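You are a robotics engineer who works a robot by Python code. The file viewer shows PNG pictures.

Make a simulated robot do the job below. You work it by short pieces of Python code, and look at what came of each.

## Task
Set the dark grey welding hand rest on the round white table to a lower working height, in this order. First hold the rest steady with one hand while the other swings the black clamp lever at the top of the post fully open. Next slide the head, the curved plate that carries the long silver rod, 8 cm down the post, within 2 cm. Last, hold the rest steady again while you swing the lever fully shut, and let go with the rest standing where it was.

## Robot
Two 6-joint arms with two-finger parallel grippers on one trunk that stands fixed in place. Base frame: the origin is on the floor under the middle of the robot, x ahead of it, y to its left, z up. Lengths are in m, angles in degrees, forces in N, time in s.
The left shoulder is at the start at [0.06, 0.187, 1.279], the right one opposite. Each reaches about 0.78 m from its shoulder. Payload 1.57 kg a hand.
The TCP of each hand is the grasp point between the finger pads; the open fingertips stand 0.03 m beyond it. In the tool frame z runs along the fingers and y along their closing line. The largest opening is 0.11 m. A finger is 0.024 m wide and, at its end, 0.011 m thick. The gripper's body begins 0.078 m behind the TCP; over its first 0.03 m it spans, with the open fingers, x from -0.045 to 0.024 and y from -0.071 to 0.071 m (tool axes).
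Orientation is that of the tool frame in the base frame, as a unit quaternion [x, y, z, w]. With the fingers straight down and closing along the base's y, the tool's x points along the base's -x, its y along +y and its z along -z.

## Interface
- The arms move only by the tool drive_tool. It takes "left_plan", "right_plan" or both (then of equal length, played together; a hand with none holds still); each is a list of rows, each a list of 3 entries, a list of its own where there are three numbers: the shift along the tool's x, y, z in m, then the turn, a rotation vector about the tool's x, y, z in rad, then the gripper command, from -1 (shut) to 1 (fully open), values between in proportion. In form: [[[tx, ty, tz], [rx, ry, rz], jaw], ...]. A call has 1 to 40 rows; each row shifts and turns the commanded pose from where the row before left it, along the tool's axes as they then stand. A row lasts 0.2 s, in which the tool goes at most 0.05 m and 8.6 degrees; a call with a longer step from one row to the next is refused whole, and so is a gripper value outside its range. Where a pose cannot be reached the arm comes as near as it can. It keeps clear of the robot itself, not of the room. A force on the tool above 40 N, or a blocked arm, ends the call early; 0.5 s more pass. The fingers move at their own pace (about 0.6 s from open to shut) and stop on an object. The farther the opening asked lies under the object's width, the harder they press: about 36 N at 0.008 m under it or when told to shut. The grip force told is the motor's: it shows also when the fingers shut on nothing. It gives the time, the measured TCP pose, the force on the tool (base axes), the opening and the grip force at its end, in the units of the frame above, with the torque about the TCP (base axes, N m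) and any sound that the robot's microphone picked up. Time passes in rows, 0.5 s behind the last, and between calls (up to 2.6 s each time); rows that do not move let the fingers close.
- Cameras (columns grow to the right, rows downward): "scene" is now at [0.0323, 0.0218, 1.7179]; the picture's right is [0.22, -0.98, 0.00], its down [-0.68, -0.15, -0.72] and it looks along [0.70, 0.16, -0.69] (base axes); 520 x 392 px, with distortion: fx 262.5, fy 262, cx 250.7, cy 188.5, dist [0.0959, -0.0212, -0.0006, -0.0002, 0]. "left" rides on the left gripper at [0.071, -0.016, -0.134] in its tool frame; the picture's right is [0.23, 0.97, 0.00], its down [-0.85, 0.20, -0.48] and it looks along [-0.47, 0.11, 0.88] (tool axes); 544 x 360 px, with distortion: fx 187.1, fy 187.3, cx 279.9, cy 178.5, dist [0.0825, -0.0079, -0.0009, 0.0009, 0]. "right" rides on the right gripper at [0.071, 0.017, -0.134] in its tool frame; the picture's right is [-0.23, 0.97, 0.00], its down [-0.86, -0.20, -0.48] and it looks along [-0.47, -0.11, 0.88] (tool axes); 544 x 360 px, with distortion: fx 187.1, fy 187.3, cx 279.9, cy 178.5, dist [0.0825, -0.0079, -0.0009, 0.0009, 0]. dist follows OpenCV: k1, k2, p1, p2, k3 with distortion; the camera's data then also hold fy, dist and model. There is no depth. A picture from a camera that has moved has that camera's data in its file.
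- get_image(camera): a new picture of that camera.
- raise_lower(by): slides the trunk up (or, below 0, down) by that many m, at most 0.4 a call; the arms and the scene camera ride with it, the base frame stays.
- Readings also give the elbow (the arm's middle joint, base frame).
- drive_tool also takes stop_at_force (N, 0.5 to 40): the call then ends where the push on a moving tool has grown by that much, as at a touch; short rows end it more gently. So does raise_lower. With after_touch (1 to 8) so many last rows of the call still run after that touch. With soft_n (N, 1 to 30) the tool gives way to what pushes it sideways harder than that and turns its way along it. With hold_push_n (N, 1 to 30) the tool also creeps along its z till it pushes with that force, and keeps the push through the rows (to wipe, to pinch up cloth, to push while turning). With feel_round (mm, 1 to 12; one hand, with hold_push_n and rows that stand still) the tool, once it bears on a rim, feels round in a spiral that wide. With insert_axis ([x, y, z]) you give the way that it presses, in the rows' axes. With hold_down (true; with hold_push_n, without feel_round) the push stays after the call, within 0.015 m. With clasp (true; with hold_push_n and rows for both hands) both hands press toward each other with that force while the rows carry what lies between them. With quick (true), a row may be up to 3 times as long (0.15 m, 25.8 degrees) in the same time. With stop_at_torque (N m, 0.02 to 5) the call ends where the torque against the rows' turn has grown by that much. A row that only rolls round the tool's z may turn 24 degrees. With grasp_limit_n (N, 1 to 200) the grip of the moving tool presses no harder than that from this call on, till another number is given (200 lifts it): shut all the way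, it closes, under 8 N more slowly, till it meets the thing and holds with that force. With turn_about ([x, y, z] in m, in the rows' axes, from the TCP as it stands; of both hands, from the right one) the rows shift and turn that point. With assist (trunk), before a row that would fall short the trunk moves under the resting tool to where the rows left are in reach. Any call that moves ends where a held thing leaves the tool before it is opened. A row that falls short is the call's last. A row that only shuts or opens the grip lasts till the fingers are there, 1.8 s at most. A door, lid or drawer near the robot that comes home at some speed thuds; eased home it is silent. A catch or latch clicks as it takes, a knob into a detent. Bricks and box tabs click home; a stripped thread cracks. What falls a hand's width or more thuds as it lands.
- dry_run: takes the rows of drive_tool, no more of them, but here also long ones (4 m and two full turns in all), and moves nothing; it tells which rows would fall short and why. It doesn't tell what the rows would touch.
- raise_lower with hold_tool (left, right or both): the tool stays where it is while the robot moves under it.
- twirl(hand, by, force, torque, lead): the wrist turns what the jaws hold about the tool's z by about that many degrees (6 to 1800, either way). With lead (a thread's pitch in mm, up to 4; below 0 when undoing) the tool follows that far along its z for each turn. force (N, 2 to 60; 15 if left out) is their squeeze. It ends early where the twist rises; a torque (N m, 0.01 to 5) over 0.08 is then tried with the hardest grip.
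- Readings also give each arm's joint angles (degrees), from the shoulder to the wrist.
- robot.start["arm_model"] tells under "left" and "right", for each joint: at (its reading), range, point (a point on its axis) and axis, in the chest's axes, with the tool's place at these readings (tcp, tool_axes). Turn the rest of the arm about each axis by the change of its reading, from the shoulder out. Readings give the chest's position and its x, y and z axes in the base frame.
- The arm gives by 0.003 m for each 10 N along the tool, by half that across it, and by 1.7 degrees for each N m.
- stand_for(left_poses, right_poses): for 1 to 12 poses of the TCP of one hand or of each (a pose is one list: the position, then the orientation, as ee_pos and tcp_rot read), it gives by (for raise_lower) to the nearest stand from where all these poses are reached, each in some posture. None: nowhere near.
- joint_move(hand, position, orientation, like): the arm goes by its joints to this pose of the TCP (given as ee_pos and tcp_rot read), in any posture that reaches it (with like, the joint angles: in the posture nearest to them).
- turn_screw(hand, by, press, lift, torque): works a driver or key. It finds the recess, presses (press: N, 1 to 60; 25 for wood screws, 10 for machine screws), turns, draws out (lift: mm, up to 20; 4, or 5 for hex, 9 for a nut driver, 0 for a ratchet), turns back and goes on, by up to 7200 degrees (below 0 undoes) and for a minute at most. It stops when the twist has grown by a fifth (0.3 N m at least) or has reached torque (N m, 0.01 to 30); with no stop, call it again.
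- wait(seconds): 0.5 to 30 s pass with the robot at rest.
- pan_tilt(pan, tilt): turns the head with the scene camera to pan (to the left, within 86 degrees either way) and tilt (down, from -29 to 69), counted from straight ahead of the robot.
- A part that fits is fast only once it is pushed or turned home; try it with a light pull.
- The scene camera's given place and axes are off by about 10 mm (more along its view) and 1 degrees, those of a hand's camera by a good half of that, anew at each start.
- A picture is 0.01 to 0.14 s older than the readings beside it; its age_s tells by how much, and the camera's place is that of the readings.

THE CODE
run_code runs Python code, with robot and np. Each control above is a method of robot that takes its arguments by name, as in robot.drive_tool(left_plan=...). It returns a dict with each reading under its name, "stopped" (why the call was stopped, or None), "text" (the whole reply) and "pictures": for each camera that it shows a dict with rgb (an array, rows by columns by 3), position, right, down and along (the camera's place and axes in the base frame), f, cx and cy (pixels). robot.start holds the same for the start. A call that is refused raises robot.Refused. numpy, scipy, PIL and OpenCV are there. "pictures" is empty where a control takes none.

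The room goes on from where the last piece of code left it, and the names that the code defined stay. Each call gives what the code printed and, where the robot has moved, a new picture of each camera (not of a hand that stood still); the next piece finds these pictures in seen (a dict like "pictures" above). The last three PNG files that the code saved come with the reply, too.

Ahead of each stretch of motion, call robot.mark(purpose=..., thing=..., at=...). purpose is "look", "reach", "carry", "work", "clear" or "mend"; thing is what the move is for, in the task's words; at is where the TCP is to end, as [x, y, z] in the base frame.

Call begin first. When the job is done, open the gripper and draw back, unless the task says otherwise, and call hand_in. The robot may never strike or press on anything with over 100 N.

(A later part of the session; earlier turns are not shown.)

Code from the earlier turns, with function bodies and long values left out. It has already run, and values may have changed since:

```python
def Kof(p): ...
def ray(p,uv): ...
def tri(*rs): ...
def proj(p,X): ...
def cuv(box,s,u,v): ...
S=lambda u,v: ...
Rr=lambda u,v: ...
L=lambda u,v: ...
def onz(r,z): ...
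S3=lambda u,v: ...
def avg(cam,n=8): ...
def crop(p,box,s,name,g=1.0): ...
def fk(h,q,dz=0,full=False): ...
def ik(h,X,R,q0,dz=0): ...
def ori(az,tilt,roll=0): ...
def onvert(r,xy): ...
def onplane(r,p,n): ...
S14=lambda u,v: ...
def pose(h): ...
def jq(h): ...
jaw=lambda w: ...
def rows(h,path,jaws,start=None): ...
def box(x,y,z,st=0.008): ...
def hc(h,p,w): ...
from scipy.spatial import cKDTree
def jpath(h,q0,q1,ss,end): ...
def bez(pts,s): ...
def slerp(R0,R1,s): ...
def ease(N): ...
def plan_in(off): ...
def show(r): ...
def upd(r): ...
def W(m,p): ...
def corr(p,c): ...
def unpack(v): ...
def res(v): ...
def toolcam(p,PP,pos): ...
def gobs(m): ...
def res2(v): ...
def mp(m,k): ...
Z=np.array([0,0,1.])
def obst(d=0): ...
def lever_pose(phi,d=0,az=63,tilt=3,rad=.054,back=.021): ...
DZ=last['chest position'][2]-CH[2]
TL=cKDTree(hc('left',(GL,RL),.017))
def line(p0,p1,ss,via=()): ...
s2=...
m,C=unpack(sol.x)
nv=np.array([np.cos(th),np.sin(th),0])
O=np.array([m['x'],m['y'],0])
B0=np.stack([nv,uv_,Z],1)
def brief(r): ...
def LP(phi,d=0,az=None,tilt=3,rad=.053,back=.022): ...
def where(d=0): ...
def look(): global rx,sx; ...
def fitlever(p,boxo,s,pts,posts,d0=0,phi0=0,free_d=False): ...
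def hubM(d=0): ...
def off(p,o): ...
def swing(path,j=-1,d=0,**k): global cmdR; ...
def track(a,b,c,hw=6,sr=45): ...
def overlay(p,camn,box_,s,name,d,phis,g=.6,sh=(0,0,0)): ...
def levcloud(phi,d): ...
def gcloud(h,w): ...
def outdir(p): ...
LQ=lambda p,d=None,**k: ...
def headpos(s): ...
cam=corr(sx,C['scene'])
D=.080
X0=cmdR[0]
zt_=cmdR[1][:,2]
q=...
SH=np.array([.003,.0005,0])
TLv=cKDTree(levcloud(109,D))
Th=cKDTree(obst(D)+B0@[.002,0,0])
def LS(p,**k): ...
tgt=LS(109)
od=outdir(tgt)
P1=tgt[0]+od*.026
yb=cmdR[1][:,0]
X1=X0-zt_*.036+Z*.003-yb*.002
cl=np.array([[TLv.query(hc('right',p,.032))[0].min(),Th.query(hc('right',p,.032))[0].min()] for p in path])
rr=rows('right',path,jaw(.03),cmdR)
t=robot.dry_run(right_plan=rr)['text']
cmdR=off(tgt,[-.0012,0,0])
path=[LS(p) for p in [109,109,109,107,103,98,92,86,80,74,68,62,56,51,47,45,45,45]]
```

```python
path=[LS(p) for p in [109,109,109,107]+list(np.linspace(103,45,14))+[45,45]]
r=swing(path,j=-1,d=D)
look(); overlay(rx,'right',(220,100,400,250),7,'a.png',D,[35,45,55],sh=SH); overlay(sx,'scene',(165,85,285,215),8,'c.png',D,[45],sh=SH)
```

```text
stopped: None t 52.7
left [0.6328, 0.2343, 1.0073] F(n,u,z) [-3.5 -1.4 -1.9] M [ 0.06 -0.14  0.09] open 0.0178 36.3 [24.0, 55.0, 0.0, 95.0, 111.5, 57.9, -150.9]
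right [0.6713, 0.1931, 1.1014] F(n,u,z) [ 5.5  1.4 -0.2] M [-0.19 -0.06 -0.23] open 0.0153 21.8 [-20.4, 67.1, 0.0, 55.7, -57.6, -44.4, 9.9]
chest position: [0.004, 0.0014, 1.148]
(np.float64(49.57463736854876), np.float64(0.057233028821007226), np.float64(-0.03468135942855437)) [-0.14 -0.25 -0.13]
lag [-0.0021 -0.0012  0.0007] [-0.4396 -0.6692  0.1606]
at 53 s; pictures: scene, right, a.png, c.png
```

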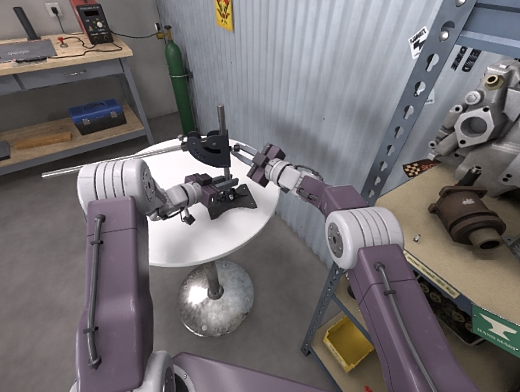

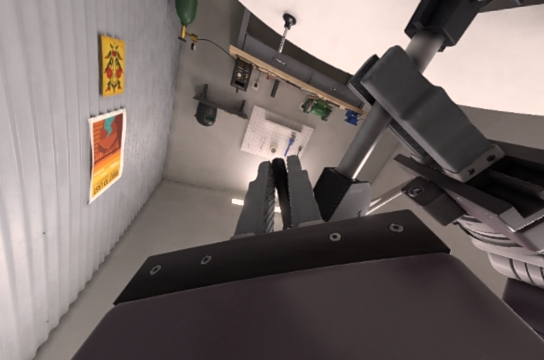

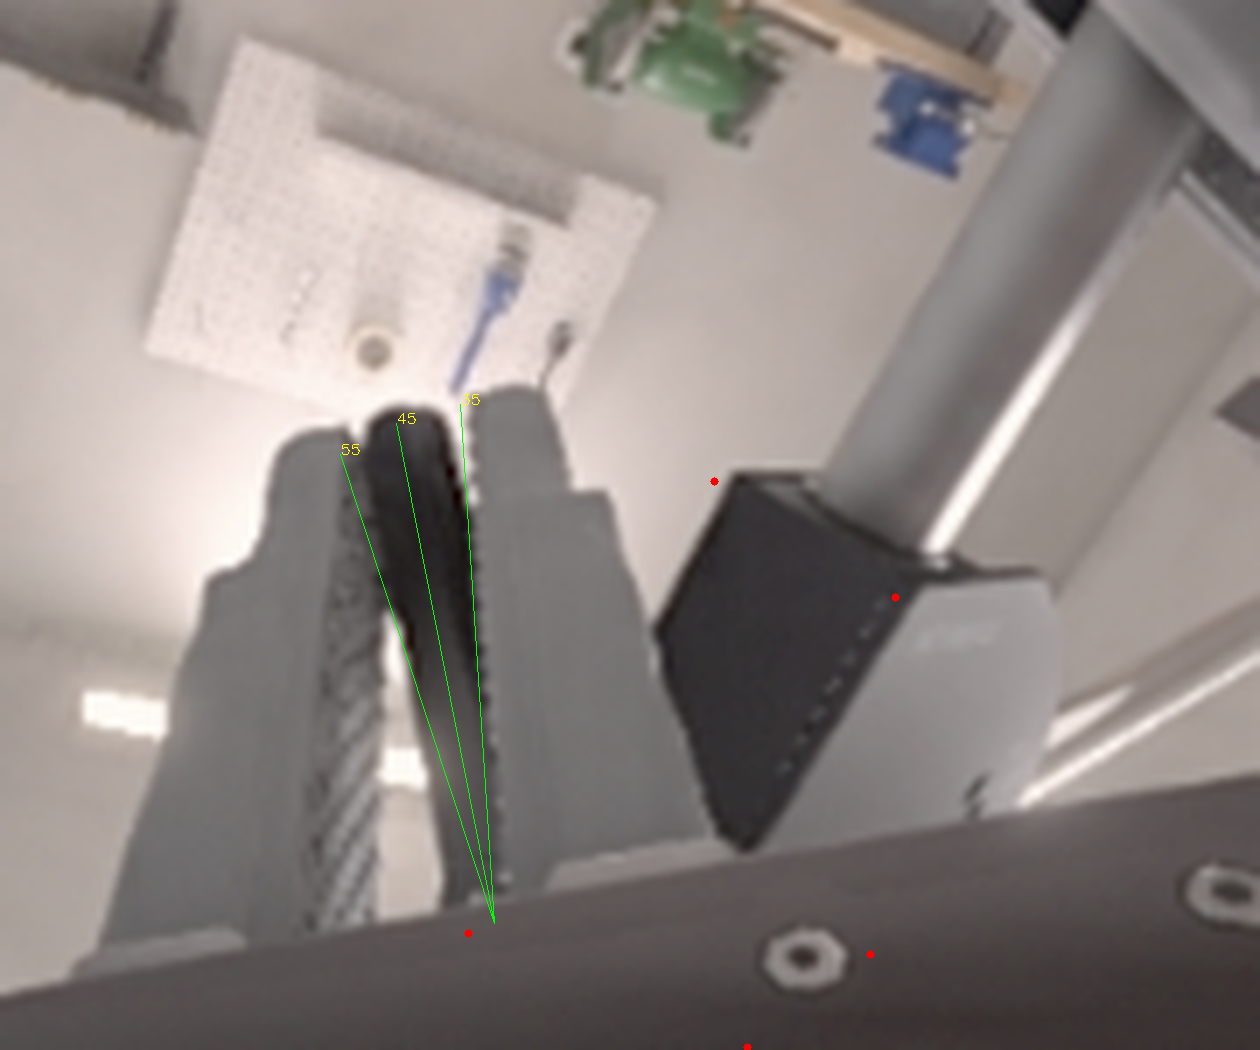

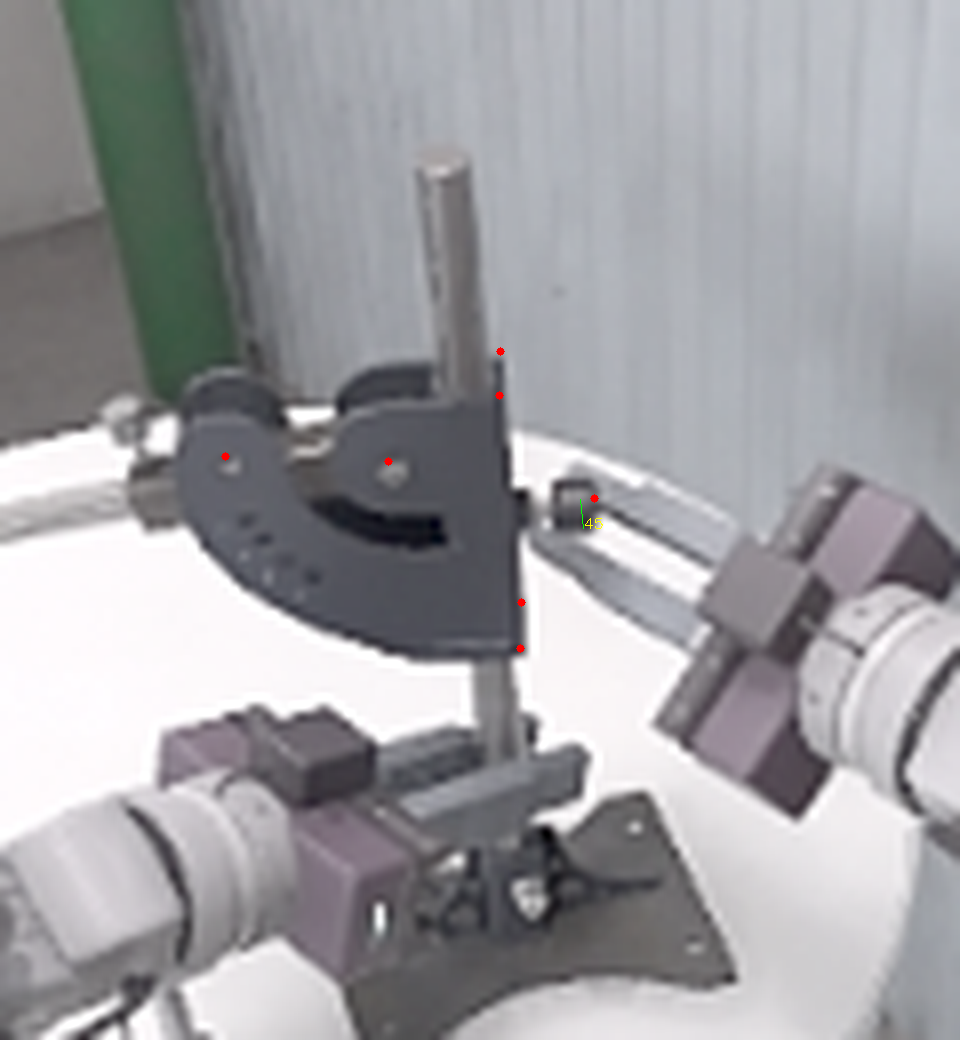

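```python
def LC(p): return off(LS(p),[np.interp(p,[-10,45],[-.005,0]),np.interp(p,[20,45],[-.0015,0]),np.interp(p,[-10,20,45],[-.003,-.002,0])])
path=[LC(p) for p in [43,39,35,31,27,23,19,15,11,7,4,1,-2,-4,-6,-6,-6,-6]]
r=swing(path,j=-1,d=.082,grasp_limit_n=200,stop_at_force=25)
look(); overlay(rx,'right',(220,100,400,250),7,'b.png',.082,[-10,0,10]); crop(rx,(200,80,400,260),6,'a.png',.6); overlay(sx,'scene',(165,85,285,215),8,'c.png',.082,[0])
```

```text
stopped: None t 56.5
left [0.6306, 0.2316, 1.0088] F(n,u,z) [-11.5  -4.5  -1.6] M [ 0.06 -0.05 -0.19] open 0.0178 36.2 [24.2, 55.0, 0.0, 95.2, 111.0, 58.5, -151.0]
right [0.6304, 0.1769, 1.0852] F(n,u,z) [16.1  2.3  0.4] M [-0.68 -0.53 -0.28] open 0.0153 35.8 [-19.4, 61.4, 0.0, 73.0, -52.5, -53.5, 37.3]
chest position: [0.0043, 0.0017, 1.1495]
(np.float64(-0.9394457590344477), np.float64(0.05120467400813705), np.float64(-0.03875569240269314)) [-0.57 -1.32 -0.06]
lag [-0.0038  0.0008 -0.0006] [-0.8902  0.0643  1.3319]
at 57 s; pictures: scene, right, b.png, a.png, c.png
```

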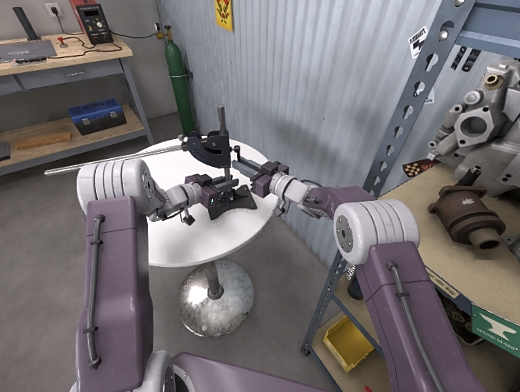

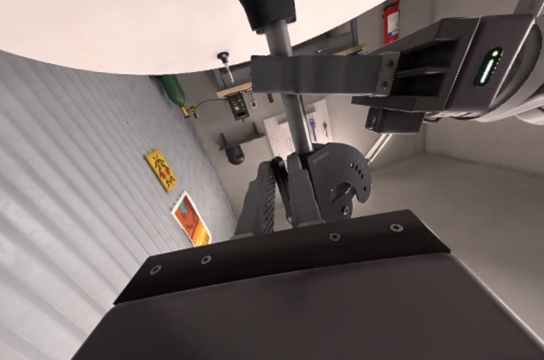

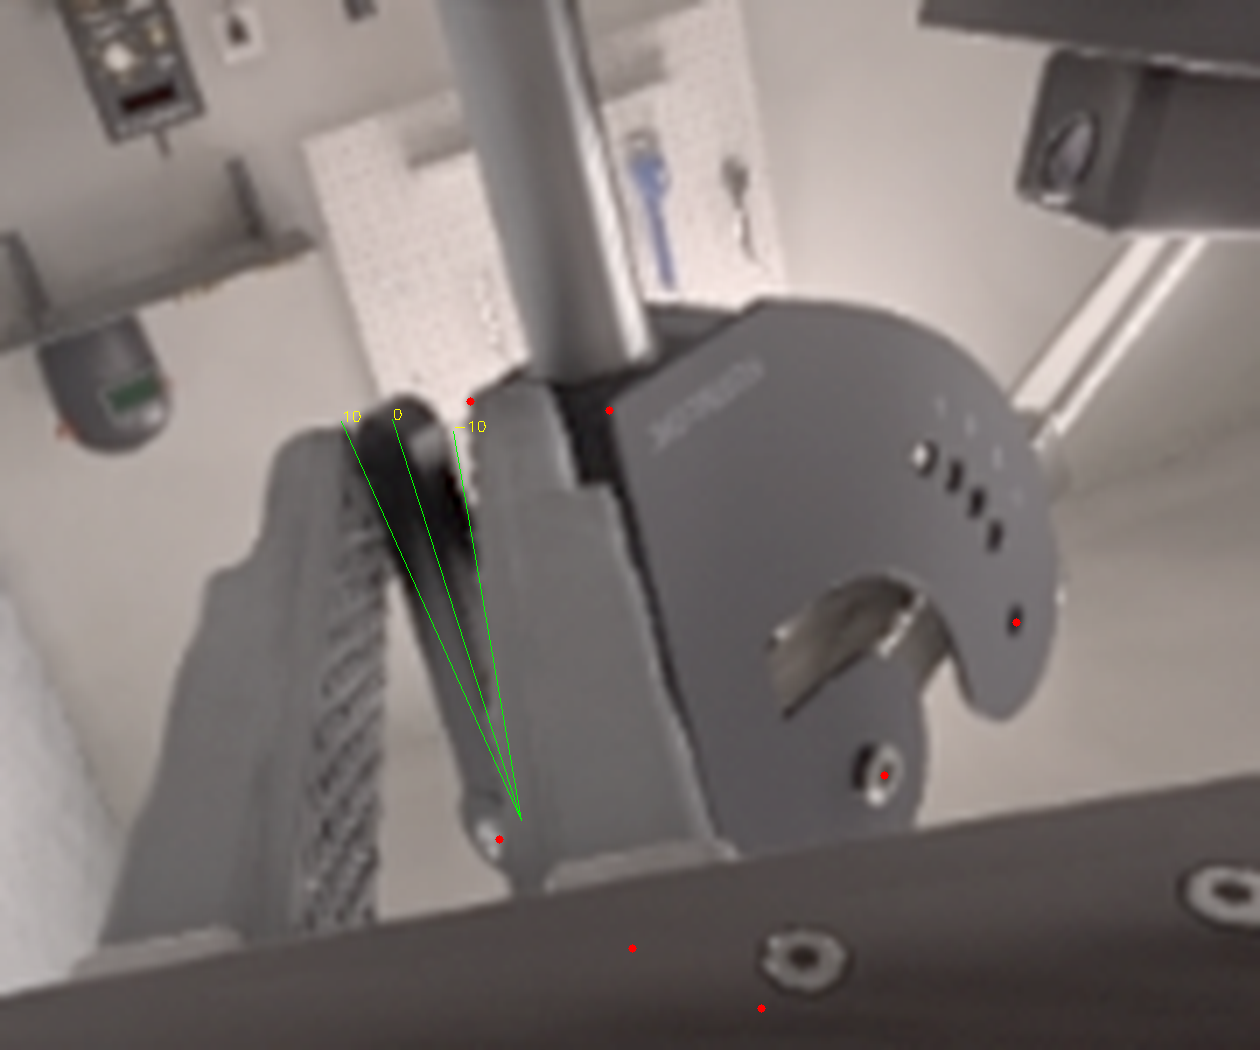

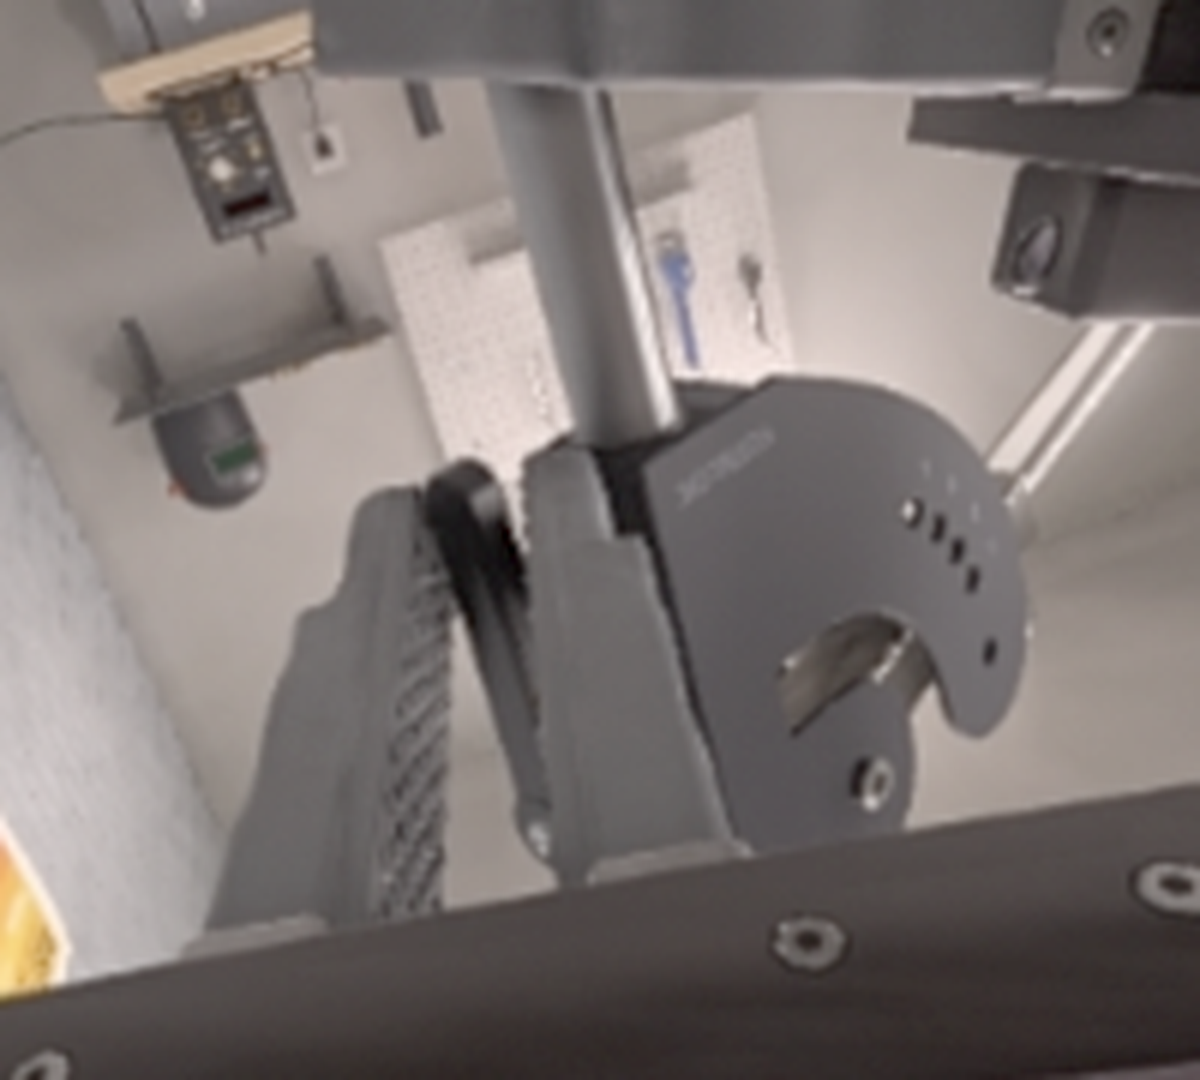

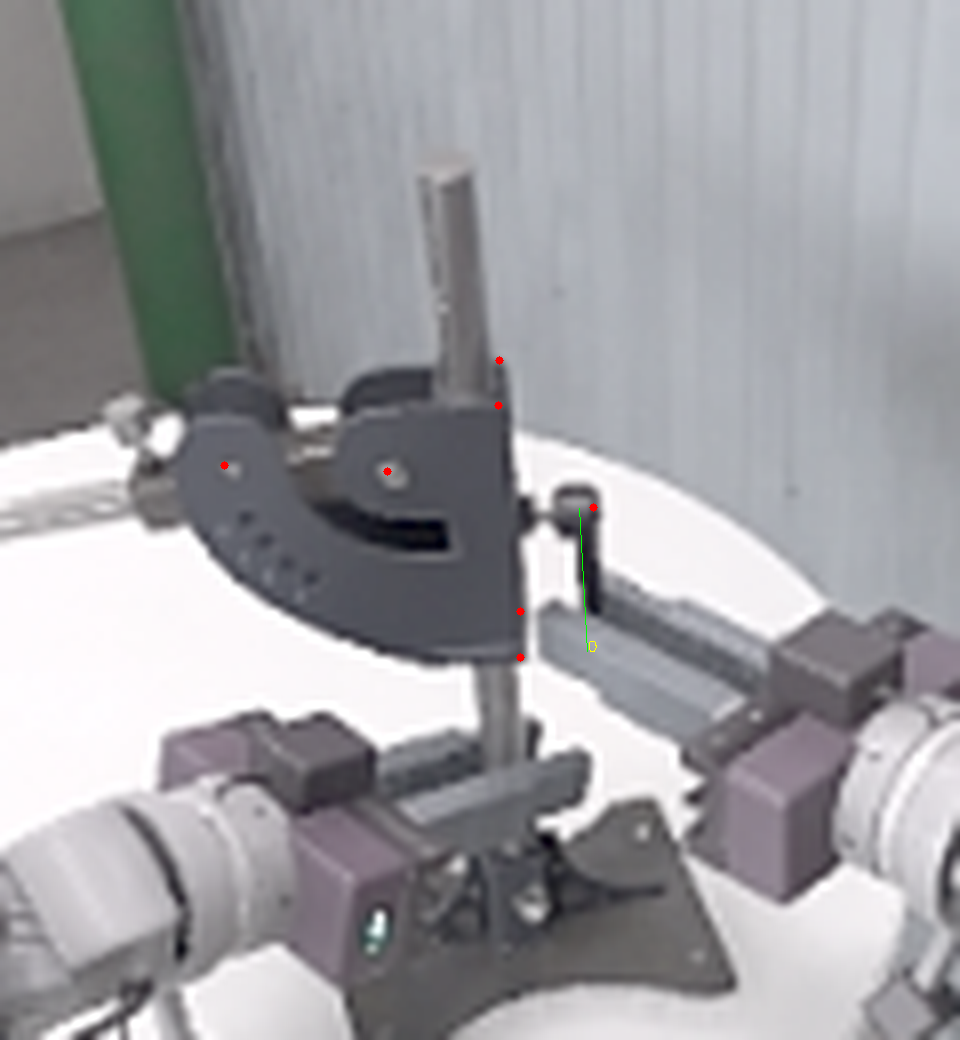

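```python
fitlever(rx,(200,80),6,dict(tip=(462,480),hub=(541,836),nb=(645,466),piv=(874,785),hole=(990,652),s2=(792,735)),[(552,100),(624,415)],d0=.082)
fitlever(rx,(220,100),7,dict(tip=(398,419),hub=(492,836),nb=(613,405),piv=(881,775),hole=(1015,620),s2=(785,718)),[(513,10),(590,345)],d0=.082)
```

```text
shift [ 0.     -0.001  -0.0011] rot [-0.   1.1  0.5] lever -0.1 d 0.08200042620308623 rms 0.48
shift [-0.0001 -0.001  -0.0011] rot [-0.1  1.2  0.5] lever 0.3 d 0.08200045822714402 rms 0.39
at 57 s; pictures: none, as the robot has not moved
```

```python
X,R=pose('right'); Rn=LS(0)[1]; Xn=X+nv*.0015
back=-Rn[:,2]
pr=[((cmdR[0]+Xn)/2,slerp(cmdR[1],Rn,.5)),(Xn,Rn),(Xn,Rn),(Xn,Rn),(Xn,Rn)]; jr=[-1,-1]+[jaw(.025)]*3
for o in (.004,.012,.024,.04,.056,.072,.086,.098,.106,.11): pr.append((Xn+back*o+Z*.25*max(0,o-.03),slerp(Rn,ori(50,15),max(0,o-.03)/.08))); jr.append(jaw(.025 if o<.03 else .06))
XL,RL_=pose('left'); bl=-RL_[:,2]*[1,1,.45]
pl=[(XL,RL_)]*9+[(XL+bl*o,RL_) for o in (.008,.028,.056,.085,.108,.12)]; jl=[-1]*6+[jaw(.06)]*9
Th=cKDTree(obst(.083)); print([round(Th.query(hc('left',p,.06))[0].min(),3) for p in pl[8:]], cKDTree(hc('left',pl[-1],.06)).query(hc('right',pr[-1],.06))[0].min())
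rl=rows('left',pl,jl); rr=rows('right',pr,jr,cmdR); t=robot.dry_run(left_plan=rl,right_plan=rr)['text']; print(t)
if 'every row' in t:
    robot.mark(purpose='clear',thing='welding hand rest',at=pr[-1][0].tolist())
    r=upd(robot.drive_tool(left_plan=rl,right_plan=rr)); brief(r)
    look(); overlay(sx,'scene',(165,85,285,225),8,'c.png',.082,[0]); crop(s2,(165,85,285,225),8,'b.png',.6)
```

```text
[np.float64(0.013), np.float64(0.016), np.float64(0.016), np.float64(0.027), np.float64(0.047), np.float64(0.055), np.float64(0.058)] 0.1325020446512607
right hand would fall short: row 8 (row 8: joint 5 at its end (1 is at the shoulder); short by 0.012 m and 0.0 degrees; another posture of the arm reaches the last pose; with assist the robot looks for a place from which the rows are in reach)
at 57 s; pictures: scene
```

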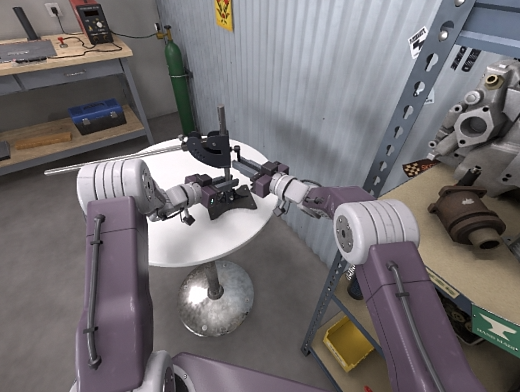

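```python
pr=pr[:5]
for o in (.004,.012,.024,.04,.056,.072,.086,.098,.106,.11): pr.append((Xn+back*o+Z*.25*max(0,o-.01),slerp(Rn,ori(47,22),o/.11)))
rr=rows('right',pr,jr,cmdR); t=robot.dry_run(left_plan=rl,right_plan=rr)['text']; print(t)
if 'every row' in t:
    robot.mark(purpose='clear',thing='welding hand rest',at=pr[-1][0].tolist())
    r=upd(robot.drive_tool(left_plan=rl,right_plan=rr)); brief(r)
    look(); overlay(sx,'scene',(165,85,285,225),8,'c.png',.082,[0]); crop(s2,(165,85,285,225),8,'b.png',.6)
```

```text
every row is in reach
stopped: None t 60.4
left [0.5346, 0.293, 1.0249] F(n,u,z) [ 0.4  1.  -0.7] M [ 0.01  0.01 -0.01] open 0.0597 0.1 [39.4, 46.9, 0.0, 110.8, 100.6, 66.6, -157.0]
right [0.5771, 0.0836, 1.1167] F(n,u,z) [-0.5 -0.3  0.5] M [ 0.02 -0.01 -0.01] open 0.0599 0.1 [-16.3, 32.1, 0.0, 105.5, -54.2, -35.4, 35.9]
chest position: [0.0017, 0.0018, 1.1481]
at 60 s; pictures: scene, right, left, a.png, c.png, b.png
```

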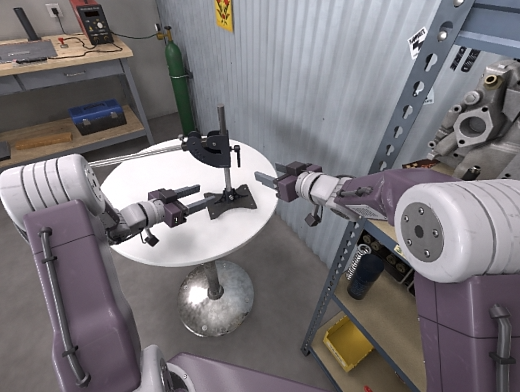

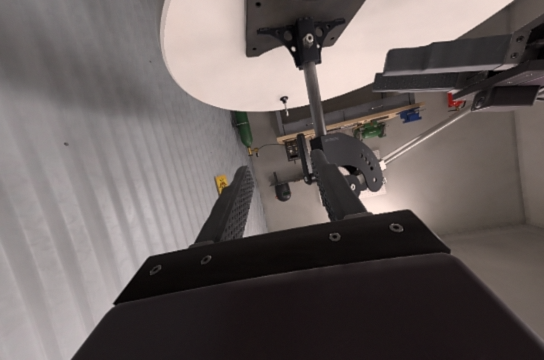

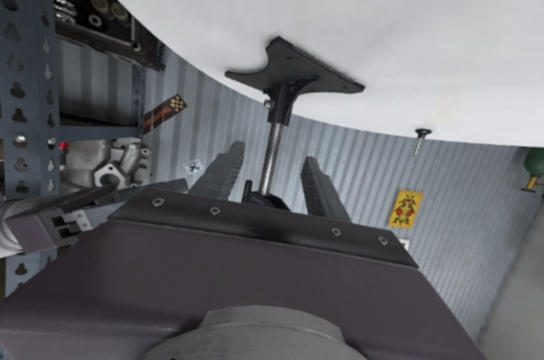

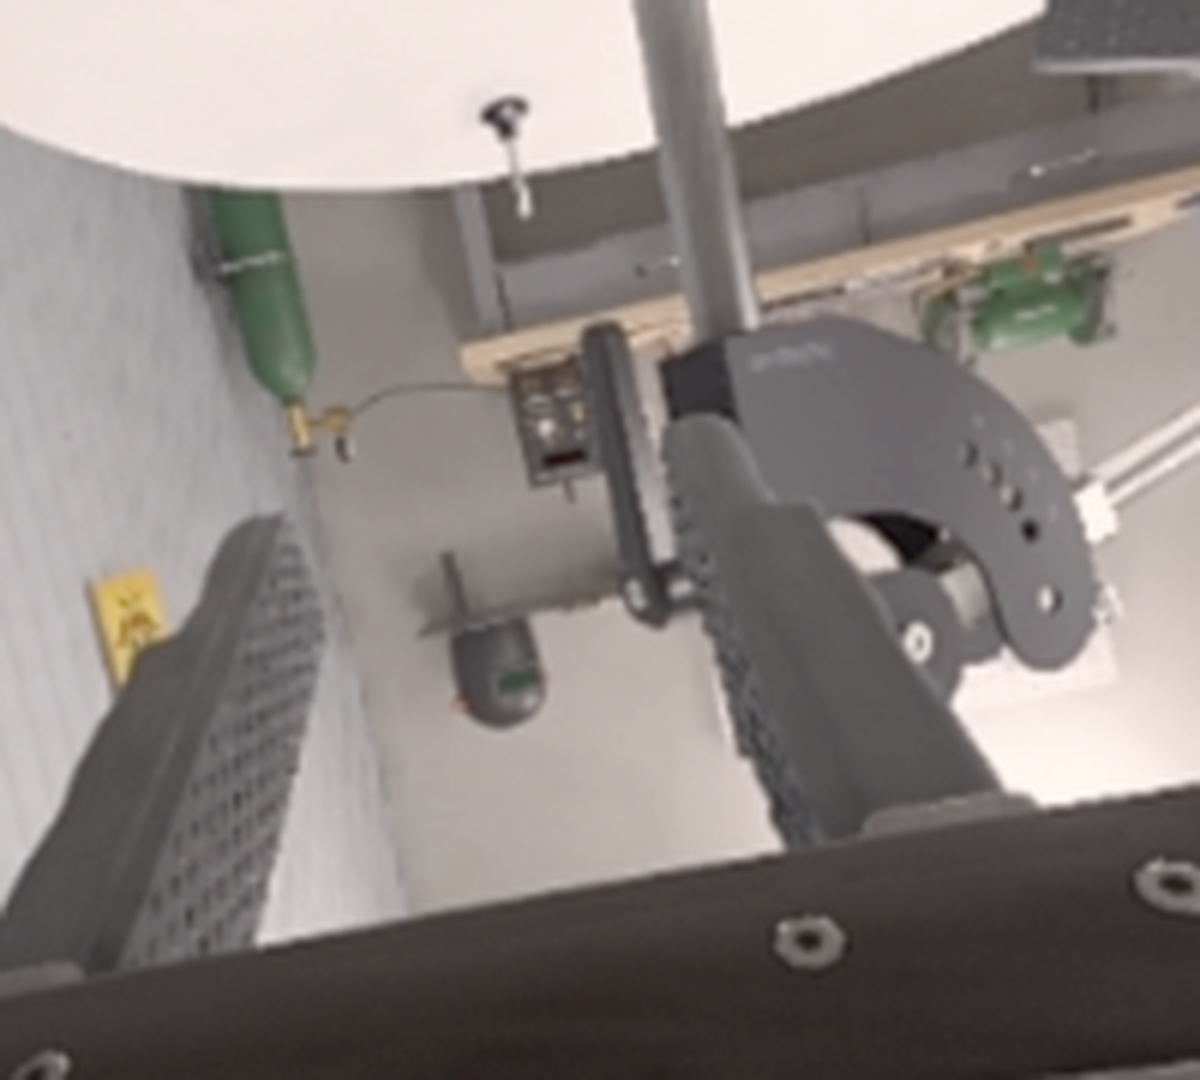

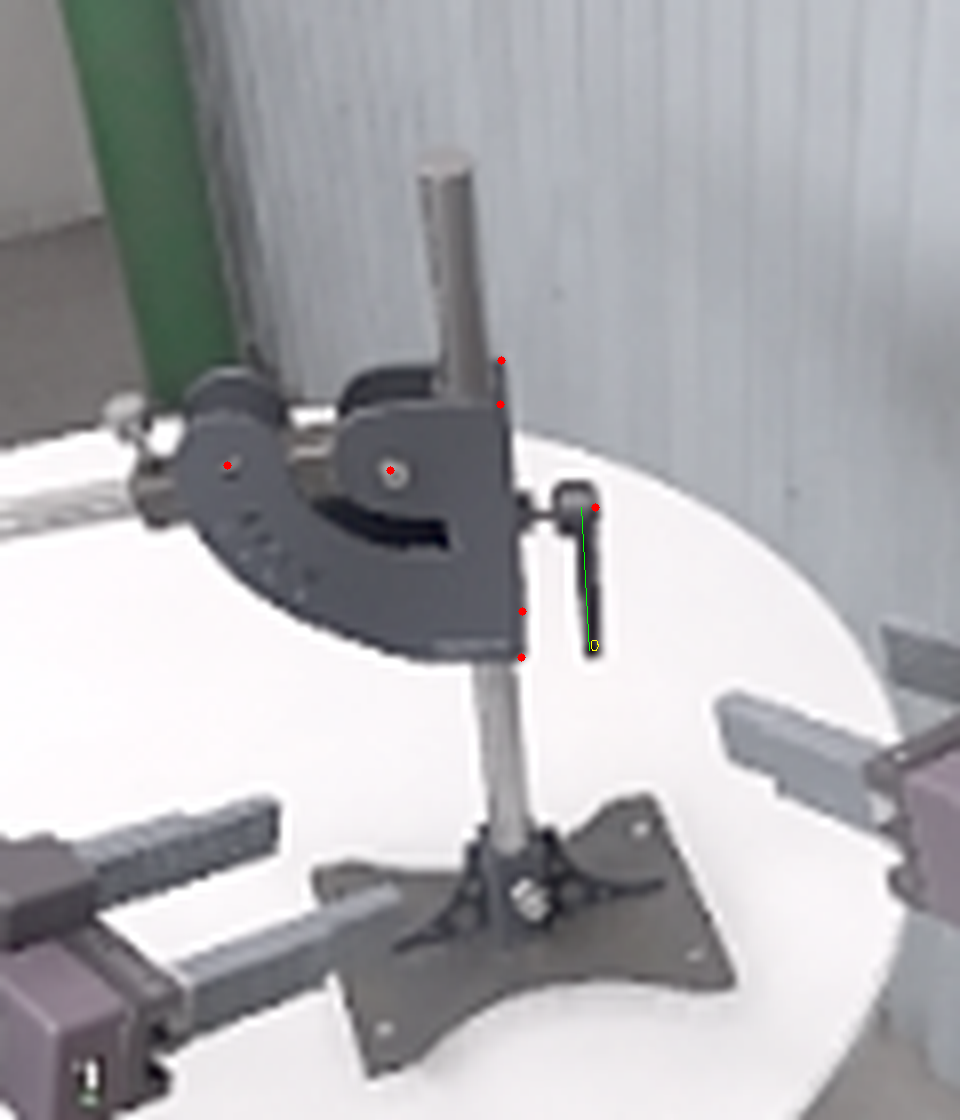

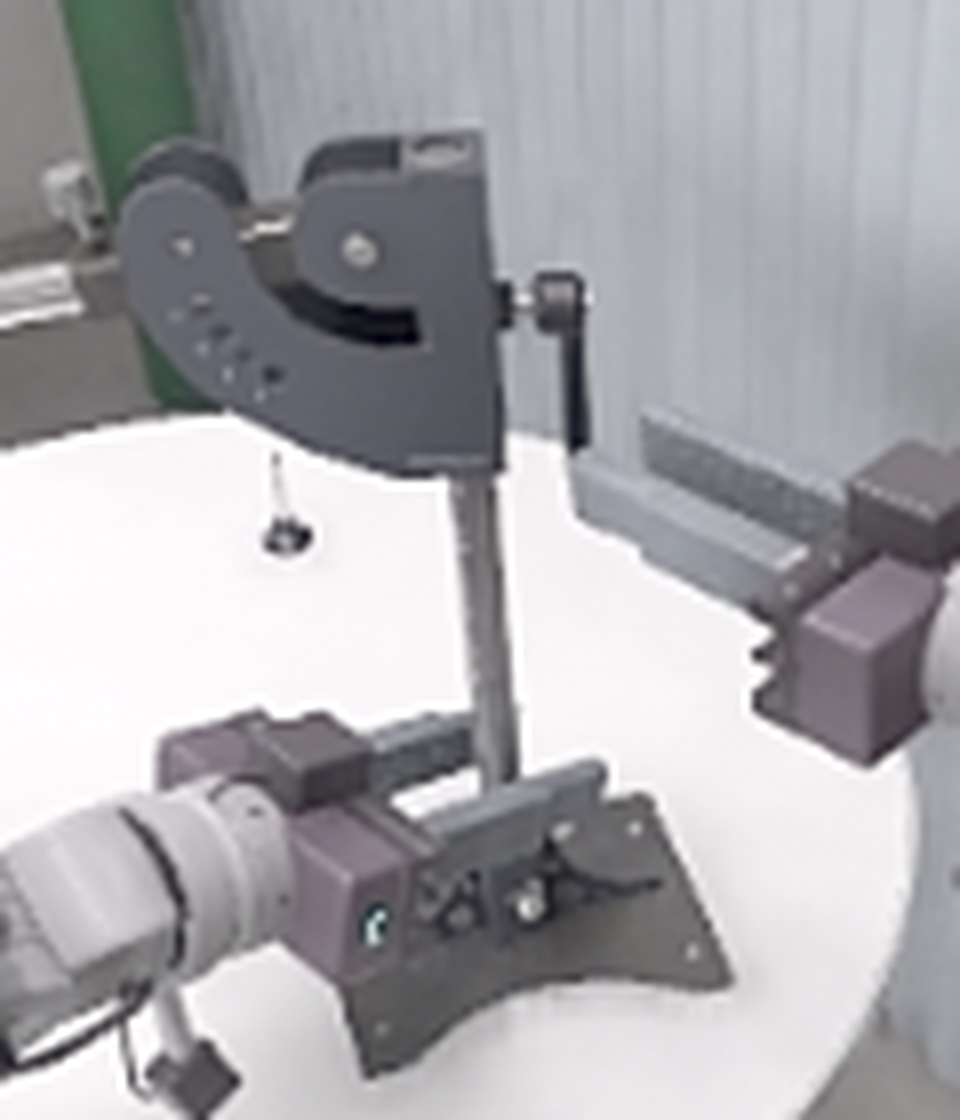

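```python
fitlever(rx,(200,80),6,dict(tip=(604,332),hub=(635,596),nb=(724,340),fb=(660,362),piv=(915,641),hole=(1049,599)),[(672,10),(724,310)],d0=.082)
a=onplane(ray(corr(s2,C['scene']),cuv((165,85),8,359,250)),O-nv*.018,nv); b=onplane(ray(corr(sx,C['scene']),cuv((165,85),8,394,474)),O-nv*.017,nv); print('drop',a-b)
```

```text
shift [ 0.0028  0.     -0.0002] rot [-0.3  1.   0.7] lever 0.8 d 0.08200006094010244 rms 0.37
drop [-0.0013  0.0011  0.0836]
at 60 s; pictures: none, as the robot has not moved
```

Request:
hand_in()

```text
Handed in.
```

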